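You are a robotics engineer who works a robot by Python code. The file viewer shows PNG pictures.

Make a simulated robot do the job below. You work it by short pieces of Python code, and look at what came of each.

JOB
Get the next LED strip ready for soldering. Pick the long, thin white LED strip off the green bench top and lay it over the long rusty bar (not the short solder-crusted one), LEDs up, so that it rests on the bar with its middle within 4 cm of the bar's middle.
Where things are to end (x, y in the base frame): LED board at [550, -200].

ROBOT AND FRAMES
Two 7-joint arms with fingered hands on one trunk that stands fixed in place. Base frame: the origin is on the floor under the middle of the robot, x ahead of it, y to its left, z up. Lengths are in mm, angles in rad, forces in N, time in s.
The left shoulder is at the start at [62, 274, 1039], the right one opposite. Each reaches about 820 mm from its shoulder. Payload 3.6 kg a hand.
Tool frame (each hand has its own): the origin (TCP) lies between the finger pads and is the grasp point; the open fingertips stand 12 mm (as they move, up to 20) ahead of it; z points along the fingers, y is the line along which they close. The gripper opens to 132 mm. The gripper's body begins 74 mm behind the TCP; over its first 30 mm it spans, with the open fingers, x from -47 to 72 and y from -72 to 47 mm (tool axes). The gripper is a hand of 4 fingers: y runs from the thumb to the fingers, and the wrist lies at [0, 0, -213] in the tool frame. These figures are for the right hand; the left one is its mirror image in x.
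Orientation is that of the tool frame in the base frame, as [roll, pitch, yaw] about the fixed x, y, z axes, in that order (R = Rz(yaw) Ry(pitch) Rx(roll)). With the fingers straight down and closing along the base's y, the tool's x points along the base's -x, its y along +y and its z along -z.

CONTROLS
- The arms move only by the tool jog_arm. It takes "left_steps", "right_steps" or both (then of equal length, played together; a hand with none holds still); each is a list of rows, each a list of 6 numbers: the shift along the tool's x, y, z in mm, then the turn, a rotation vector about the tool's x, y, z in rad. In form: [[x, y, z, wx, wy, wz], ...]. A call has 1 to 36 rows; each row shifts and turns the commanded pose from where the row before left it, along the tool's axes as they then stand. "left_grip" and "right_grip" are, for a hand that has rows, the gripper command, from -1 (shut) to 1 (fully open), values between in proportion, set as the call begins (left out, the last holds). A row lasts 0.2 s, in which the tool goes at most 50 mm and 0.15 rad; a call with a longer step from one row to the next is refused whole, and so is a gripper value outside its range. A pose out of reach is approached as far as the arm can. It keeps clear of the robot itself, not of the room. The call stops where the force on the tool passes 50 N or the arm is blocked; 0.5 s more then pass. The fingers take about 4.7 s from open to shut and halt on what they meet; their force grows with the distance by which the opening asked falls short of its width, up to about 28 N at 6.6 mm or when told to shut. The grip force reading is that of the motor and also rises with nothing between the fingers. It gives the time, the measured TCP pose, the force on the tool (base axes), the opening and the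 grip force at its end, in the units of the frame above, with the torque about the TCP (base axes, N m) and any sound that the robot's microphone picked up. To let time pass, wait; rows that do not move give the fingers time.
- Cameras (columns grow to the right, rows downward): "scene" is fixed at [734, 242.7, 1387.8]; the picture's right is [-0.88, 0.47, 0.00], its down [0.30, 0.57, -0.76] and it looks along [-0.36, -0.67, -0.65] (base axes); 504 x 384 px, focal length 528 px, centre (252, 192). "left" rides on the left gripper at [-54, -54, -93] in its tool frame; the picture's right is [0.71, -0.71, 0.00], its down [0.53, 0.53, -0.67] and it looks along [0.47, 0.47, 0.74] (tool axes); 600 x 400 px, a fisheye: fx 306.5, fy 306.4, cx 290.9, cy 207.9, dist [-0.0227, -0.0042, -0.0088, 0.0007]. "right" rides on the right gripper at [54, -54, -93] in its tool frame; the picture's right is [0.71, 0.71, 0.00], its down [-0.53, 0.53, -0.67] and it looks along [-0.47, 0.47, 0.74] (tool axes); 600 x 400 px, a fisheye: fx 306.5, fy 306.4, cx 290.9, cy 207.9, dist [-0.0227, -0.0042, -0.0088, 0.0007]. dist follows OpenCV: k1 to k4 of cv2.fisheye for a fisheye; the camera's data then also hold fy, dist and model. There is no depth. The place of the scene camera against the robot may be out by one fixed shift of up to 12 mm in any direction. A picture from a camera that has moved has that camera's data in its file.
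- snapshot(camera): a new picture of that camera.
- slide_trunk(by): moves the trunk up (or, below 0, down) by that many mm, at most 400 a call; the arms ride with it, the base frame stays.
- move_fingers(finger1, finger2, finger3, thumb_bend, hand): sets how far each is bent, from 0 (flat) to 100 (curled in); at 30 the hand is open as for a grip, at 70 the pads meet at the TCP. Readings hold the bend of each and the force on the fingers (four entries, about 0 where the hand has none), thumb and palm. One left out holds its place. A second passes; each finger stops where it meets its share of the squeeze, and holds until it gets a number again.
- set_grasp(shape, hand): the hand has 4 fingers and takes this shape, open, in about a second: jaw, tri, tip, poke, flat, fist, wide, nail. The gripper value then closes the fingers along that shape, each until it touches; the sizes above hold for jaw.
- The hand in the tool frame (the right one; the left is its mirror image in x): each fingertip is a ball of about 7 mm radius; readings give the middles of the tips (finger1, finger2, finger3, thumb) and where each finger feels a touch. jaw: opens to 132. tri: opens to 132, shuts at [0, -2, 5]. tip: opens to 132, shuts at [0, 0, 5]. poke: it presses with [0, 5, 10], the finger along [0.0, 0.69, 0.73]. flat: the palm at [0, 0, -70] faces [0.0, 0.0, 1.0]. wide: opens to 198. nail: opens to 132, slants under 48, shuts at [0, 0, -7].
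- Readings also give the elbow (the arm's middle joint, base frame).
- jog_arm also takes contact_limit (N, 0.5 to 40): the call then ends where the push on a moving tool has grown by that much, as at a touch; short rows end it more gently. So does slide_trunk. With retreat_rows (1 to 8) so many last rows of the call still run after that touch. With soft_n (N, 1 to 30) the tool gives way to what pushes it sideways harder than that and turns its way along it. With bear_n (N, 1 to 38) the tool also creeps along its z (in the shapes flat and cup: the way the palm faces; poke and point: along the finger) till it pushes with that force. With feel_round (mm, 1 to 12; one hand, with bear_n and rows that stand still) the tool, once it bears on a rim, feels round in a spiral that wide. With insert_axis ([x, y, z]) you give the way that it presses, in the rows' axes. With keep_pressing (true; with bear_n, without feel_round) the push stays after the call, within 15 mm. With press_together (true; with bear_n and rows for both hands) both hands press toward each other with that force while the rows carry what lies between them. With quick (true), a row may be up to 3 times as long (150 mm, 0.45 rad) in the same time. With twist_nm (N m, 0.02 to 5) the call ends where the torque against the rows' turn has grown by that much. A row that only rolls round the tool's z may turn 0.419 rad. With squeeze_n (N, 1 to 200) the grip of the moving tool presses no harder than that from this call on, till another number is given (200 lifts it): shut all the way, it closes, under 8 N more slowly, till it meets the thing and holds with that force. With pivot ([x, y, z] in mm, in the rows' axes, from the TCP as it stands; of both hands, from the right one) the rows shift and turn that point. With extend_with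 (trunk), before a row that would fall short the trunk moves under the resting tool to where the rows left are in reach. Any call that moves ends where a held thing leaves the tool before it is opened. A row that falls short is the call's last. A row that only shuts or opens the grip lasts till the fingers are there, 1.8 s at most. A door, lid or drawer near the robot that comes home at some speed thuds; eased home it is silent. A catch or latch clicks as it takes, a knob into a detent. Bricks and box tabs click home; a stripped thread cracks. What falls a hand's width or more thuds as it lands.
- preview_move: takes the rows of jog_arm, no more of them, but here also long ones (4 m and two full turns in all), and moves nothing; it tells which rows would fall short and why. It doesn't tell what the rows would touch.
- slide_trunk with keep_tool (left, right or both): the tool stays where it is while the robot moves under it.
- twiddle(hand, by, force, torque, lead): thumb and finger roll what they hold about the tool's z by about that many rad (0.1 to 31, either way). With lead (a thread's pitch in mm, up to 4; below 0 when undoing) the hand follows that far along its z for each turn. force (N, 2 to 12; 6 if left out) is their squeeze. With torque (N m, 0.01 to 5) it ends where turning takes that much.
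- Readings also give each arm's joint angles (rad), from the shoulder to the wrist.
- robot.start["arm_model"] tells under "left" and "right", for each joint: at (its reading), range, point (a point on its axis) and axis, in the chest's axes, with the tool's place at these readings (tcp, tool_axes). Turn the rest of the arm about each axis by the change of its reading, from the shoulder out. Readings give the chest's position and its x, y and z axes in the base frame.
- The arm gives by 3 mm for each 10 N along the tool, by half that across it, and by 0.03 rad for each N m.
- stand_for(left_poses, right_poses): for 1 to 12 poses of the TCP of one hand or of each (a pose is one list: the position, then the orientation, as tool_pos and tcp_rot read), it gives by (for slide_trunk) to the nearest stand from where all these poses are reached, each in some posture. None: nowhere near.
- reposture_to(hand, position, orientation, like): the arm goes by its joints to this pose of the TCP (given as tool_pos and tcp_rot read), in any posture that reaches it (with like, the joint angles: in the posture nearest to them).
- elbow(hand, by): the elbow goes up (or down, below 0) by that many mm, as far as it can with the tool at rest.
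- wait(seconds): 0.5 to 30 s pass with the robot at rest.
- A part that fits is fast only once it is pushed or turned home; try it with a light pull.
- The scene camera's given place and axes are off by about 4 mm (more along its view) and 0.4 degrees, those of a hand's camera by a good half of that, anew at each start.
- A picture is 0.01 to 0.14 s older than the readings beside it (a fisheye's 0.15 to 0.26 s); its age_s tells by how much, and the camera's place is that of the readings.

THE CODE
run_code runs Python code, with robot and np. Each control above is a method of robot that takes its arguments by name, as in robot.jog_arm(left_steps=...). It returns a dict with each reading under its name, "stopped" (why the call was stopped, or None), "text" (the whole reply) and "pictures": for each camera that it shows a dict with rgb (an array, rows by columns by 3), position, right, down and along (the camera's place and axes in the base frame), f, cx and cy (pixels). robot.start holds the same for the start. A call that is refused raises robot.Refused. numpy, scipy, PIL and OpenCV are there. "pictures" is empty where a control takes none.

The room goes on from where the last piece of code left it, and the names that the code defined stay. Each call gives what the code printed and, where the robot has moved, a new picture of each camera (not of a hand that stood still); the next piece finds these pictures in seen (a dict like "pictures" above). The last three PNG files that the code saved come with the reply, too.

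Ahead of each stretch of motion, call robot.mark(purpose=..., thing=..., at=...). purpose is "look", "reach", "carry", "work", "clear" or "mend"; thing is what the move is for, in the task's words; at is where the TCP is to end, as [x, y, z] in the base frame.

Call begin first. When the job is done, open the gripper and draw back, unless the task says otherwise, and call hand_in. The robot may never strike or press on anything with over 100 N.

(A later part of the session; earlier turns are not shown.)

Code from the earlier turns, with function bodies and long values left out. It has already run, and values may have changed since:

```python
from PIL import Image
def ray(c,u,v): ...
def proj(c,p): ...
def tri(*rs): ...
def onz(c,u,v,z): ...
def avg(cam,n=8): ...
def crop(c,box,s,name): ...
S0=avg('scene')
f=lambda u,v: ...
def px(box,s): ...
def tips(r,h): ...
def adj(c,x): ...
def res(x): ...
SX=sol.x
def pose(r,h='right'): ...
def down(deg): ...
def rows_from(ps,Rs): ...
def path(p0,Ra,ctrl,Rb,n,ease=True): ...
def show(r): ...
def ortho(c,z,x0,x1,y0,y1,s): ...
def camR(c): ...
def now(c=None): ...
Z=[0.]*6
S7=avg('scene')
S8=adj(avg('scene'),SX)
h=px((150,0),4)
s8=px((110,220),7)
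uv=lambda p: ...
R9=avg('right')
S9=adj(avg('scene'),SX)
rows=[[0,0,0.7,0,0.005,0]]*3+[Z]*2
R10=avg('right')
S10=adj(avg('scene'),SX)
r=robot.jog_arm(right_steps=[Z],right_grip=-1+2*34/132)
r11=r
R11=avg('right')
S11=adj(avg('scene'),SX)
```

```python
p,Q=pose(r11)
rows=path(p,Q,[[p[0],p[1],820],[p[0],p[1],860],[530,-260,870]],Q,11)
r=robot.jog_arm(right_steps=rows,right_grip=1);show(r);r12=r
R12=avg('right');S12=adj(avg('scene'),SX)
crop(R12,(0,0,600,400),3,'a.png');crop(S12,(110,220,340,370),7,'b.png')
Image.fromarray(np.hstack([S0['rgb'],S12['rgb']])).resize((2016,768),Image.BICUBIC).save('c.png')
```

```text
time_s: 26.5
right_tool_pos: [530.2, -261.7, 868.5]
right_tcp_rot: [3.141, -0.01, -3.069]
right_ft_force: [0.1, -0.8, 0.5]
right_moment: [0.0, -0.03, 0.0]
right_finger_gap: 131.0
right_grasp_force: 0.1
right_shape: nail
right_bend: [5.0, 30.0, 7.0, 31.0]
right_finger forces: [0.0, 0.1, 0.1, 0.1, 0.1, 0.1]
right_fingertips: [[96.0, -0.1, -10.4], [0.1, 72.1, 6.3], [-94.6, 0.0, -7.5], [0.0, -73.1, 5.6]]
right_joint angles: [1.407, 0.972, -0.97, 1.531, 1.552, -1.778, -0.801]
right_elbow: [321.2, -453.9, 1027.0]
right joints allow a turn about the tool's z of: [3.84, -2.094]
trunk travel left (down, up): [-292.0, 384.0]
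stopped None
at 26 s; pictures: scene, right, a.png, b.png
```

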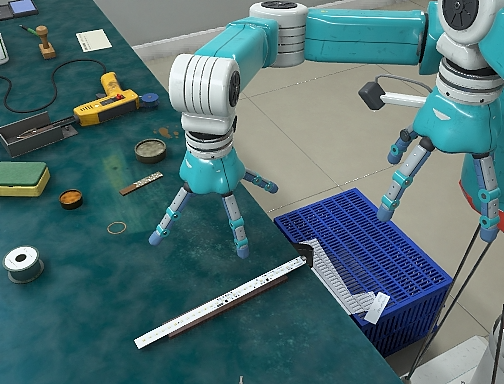

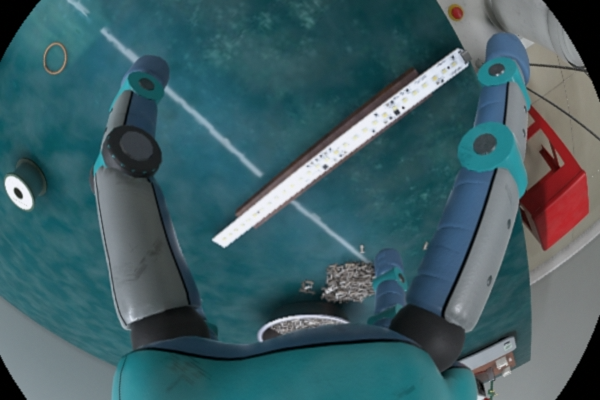

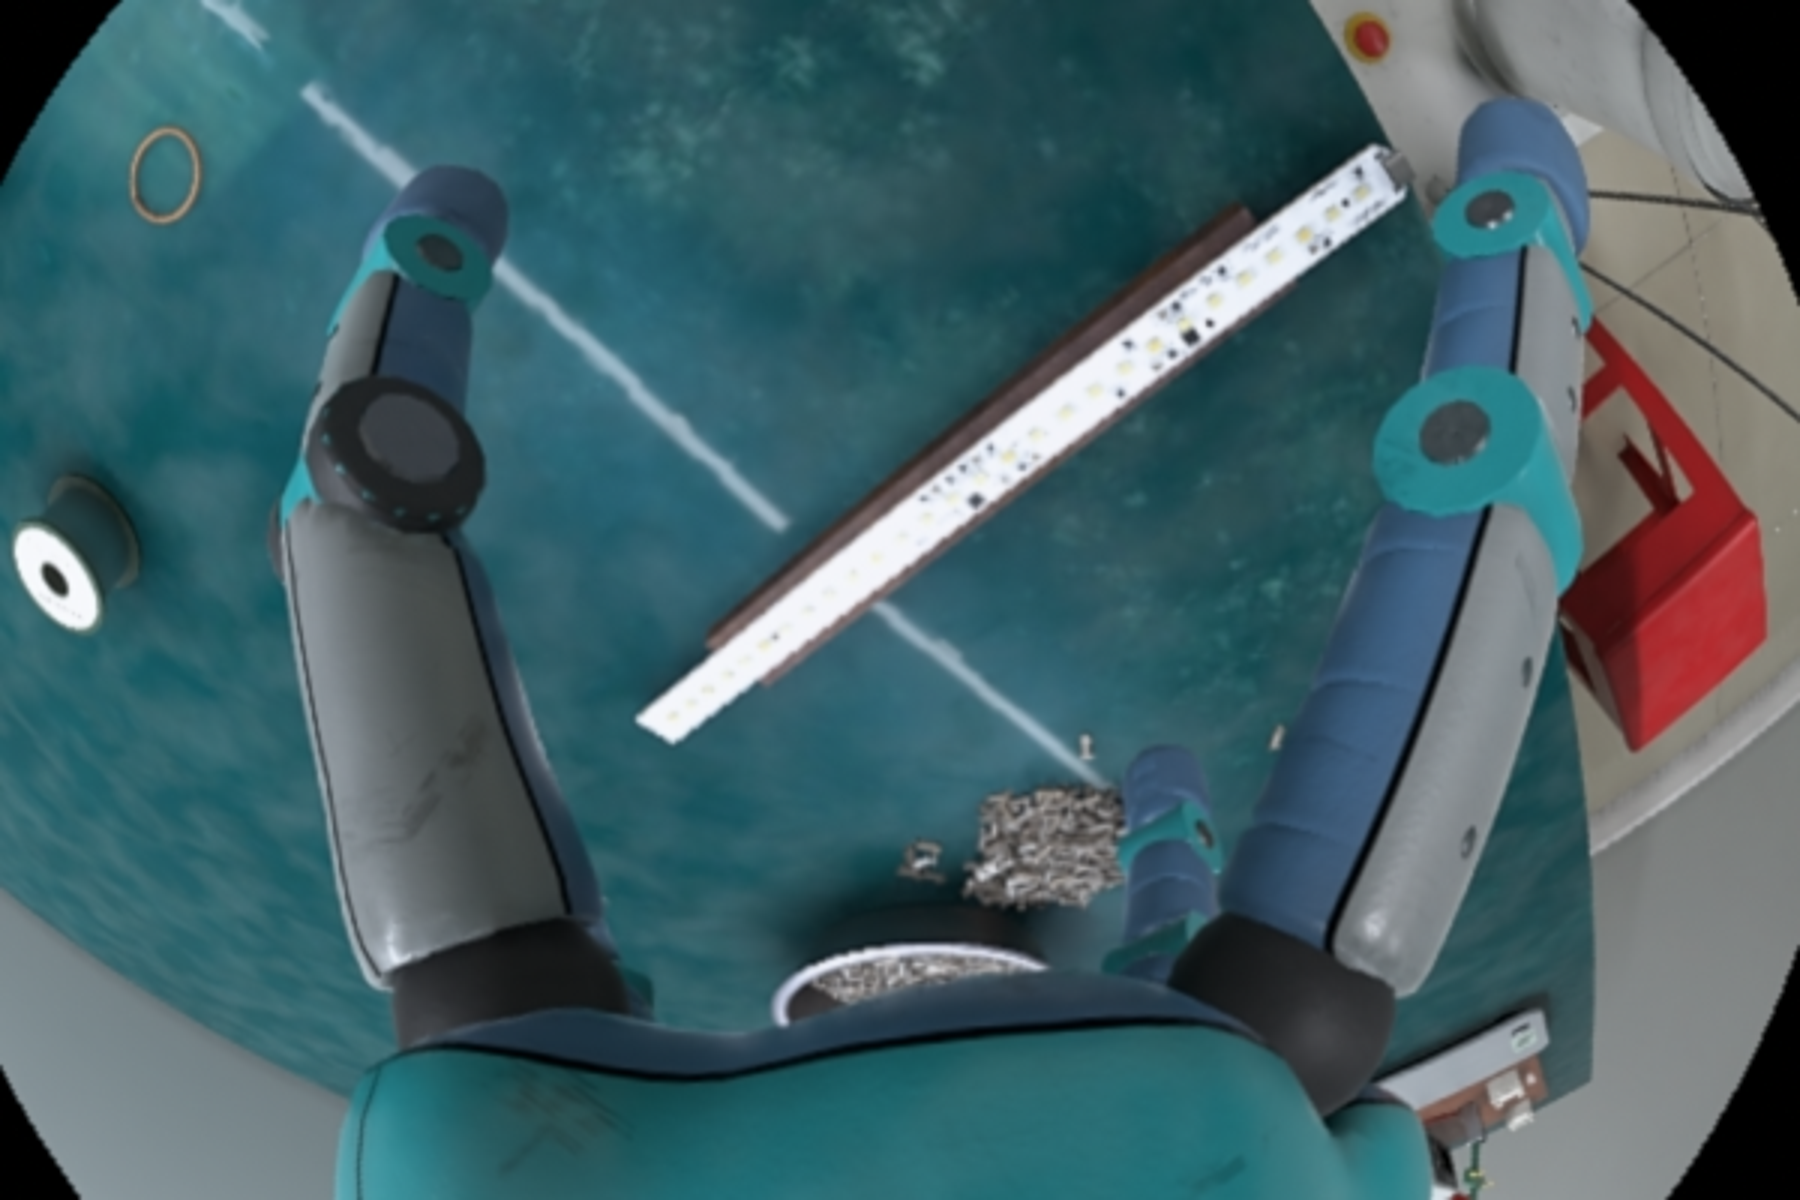

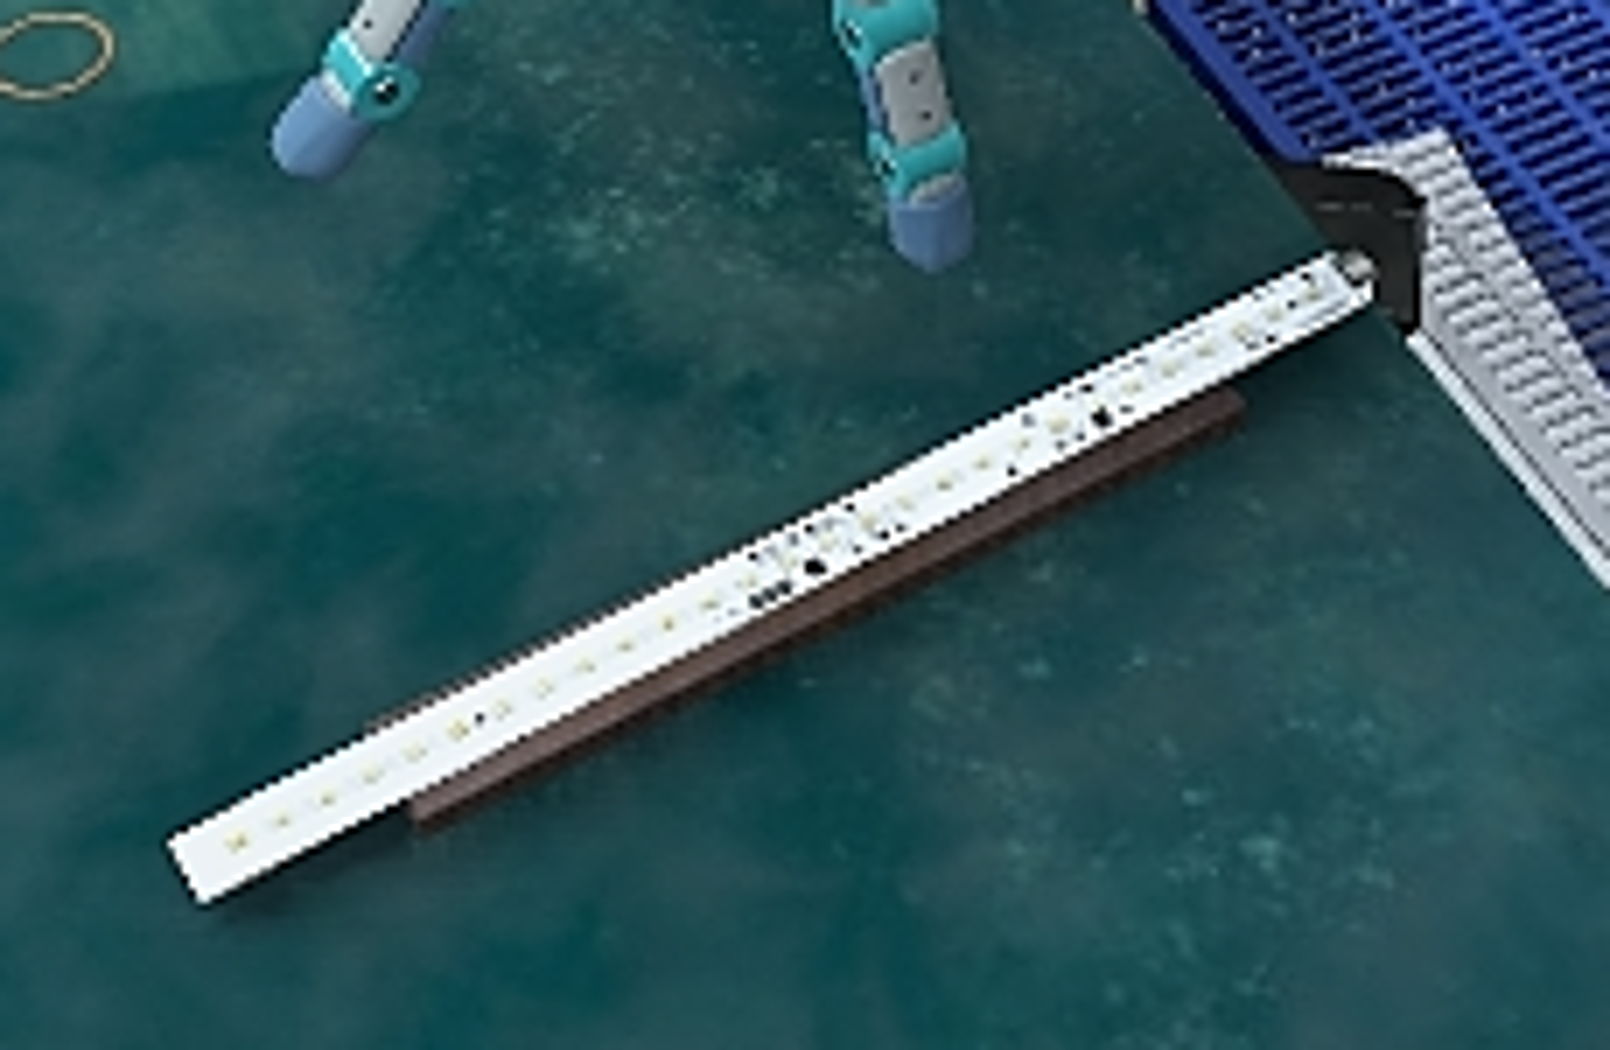

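```python
cs=[tri(ray(S12,*s8(*a_)),ray(R12,*f(*b_)))[0] for a_,b_ in [((166,840),(636,719)),((203,905),(673,744)),((1374,302),(1407,198)),((1333,251),(1375,144))]]
print(np.array(cs),np.mean(cs,0),uv(np.mean(cs,0)))
Image.fromarray(np.hstack([S0['rgb'],avg('scene')['rgb']])).resize((2016,768),Image.BICUBIC).save('d.png')
```

```text
[[ 687.01 -203.25  758.68]
 [ 685.93 -186.52  758.8 ]
 [ 409.02 -205.69  765.36]
 [ 409.86 -222.5   765.84]] [ 547.95 -204.49  762.17] [4.98 1.44]
at 26 s; pictures: none, as the robot has not moved
```

View /workdir/runs/start0/d.png

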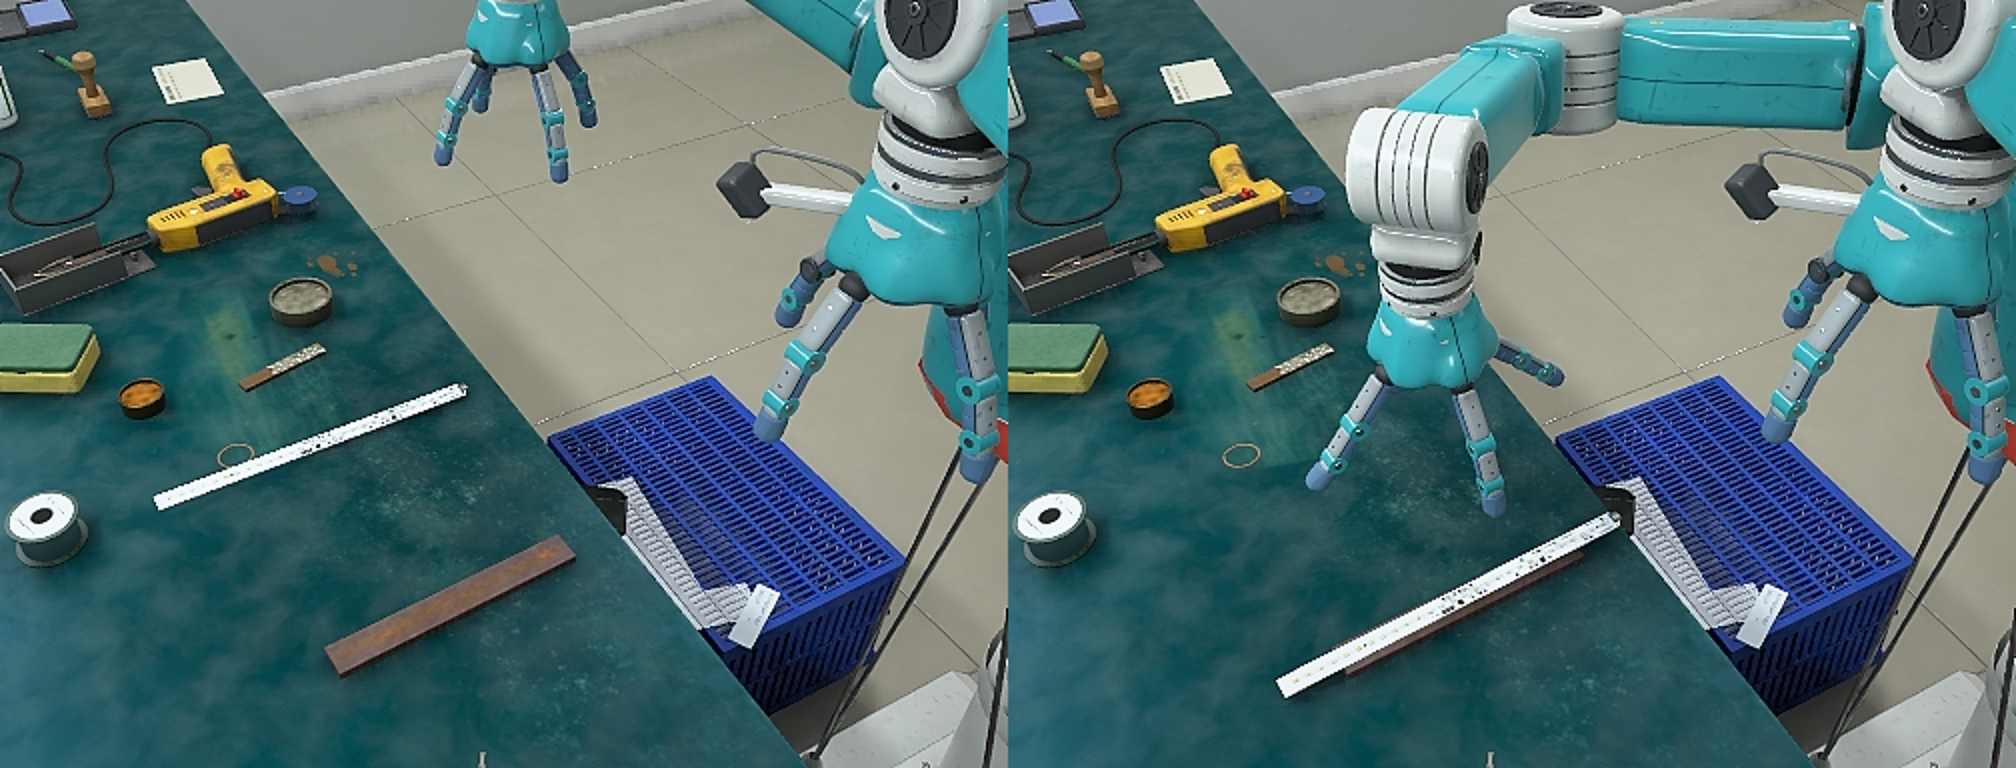

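Request:
hand_in()

```text
Handed in.
```

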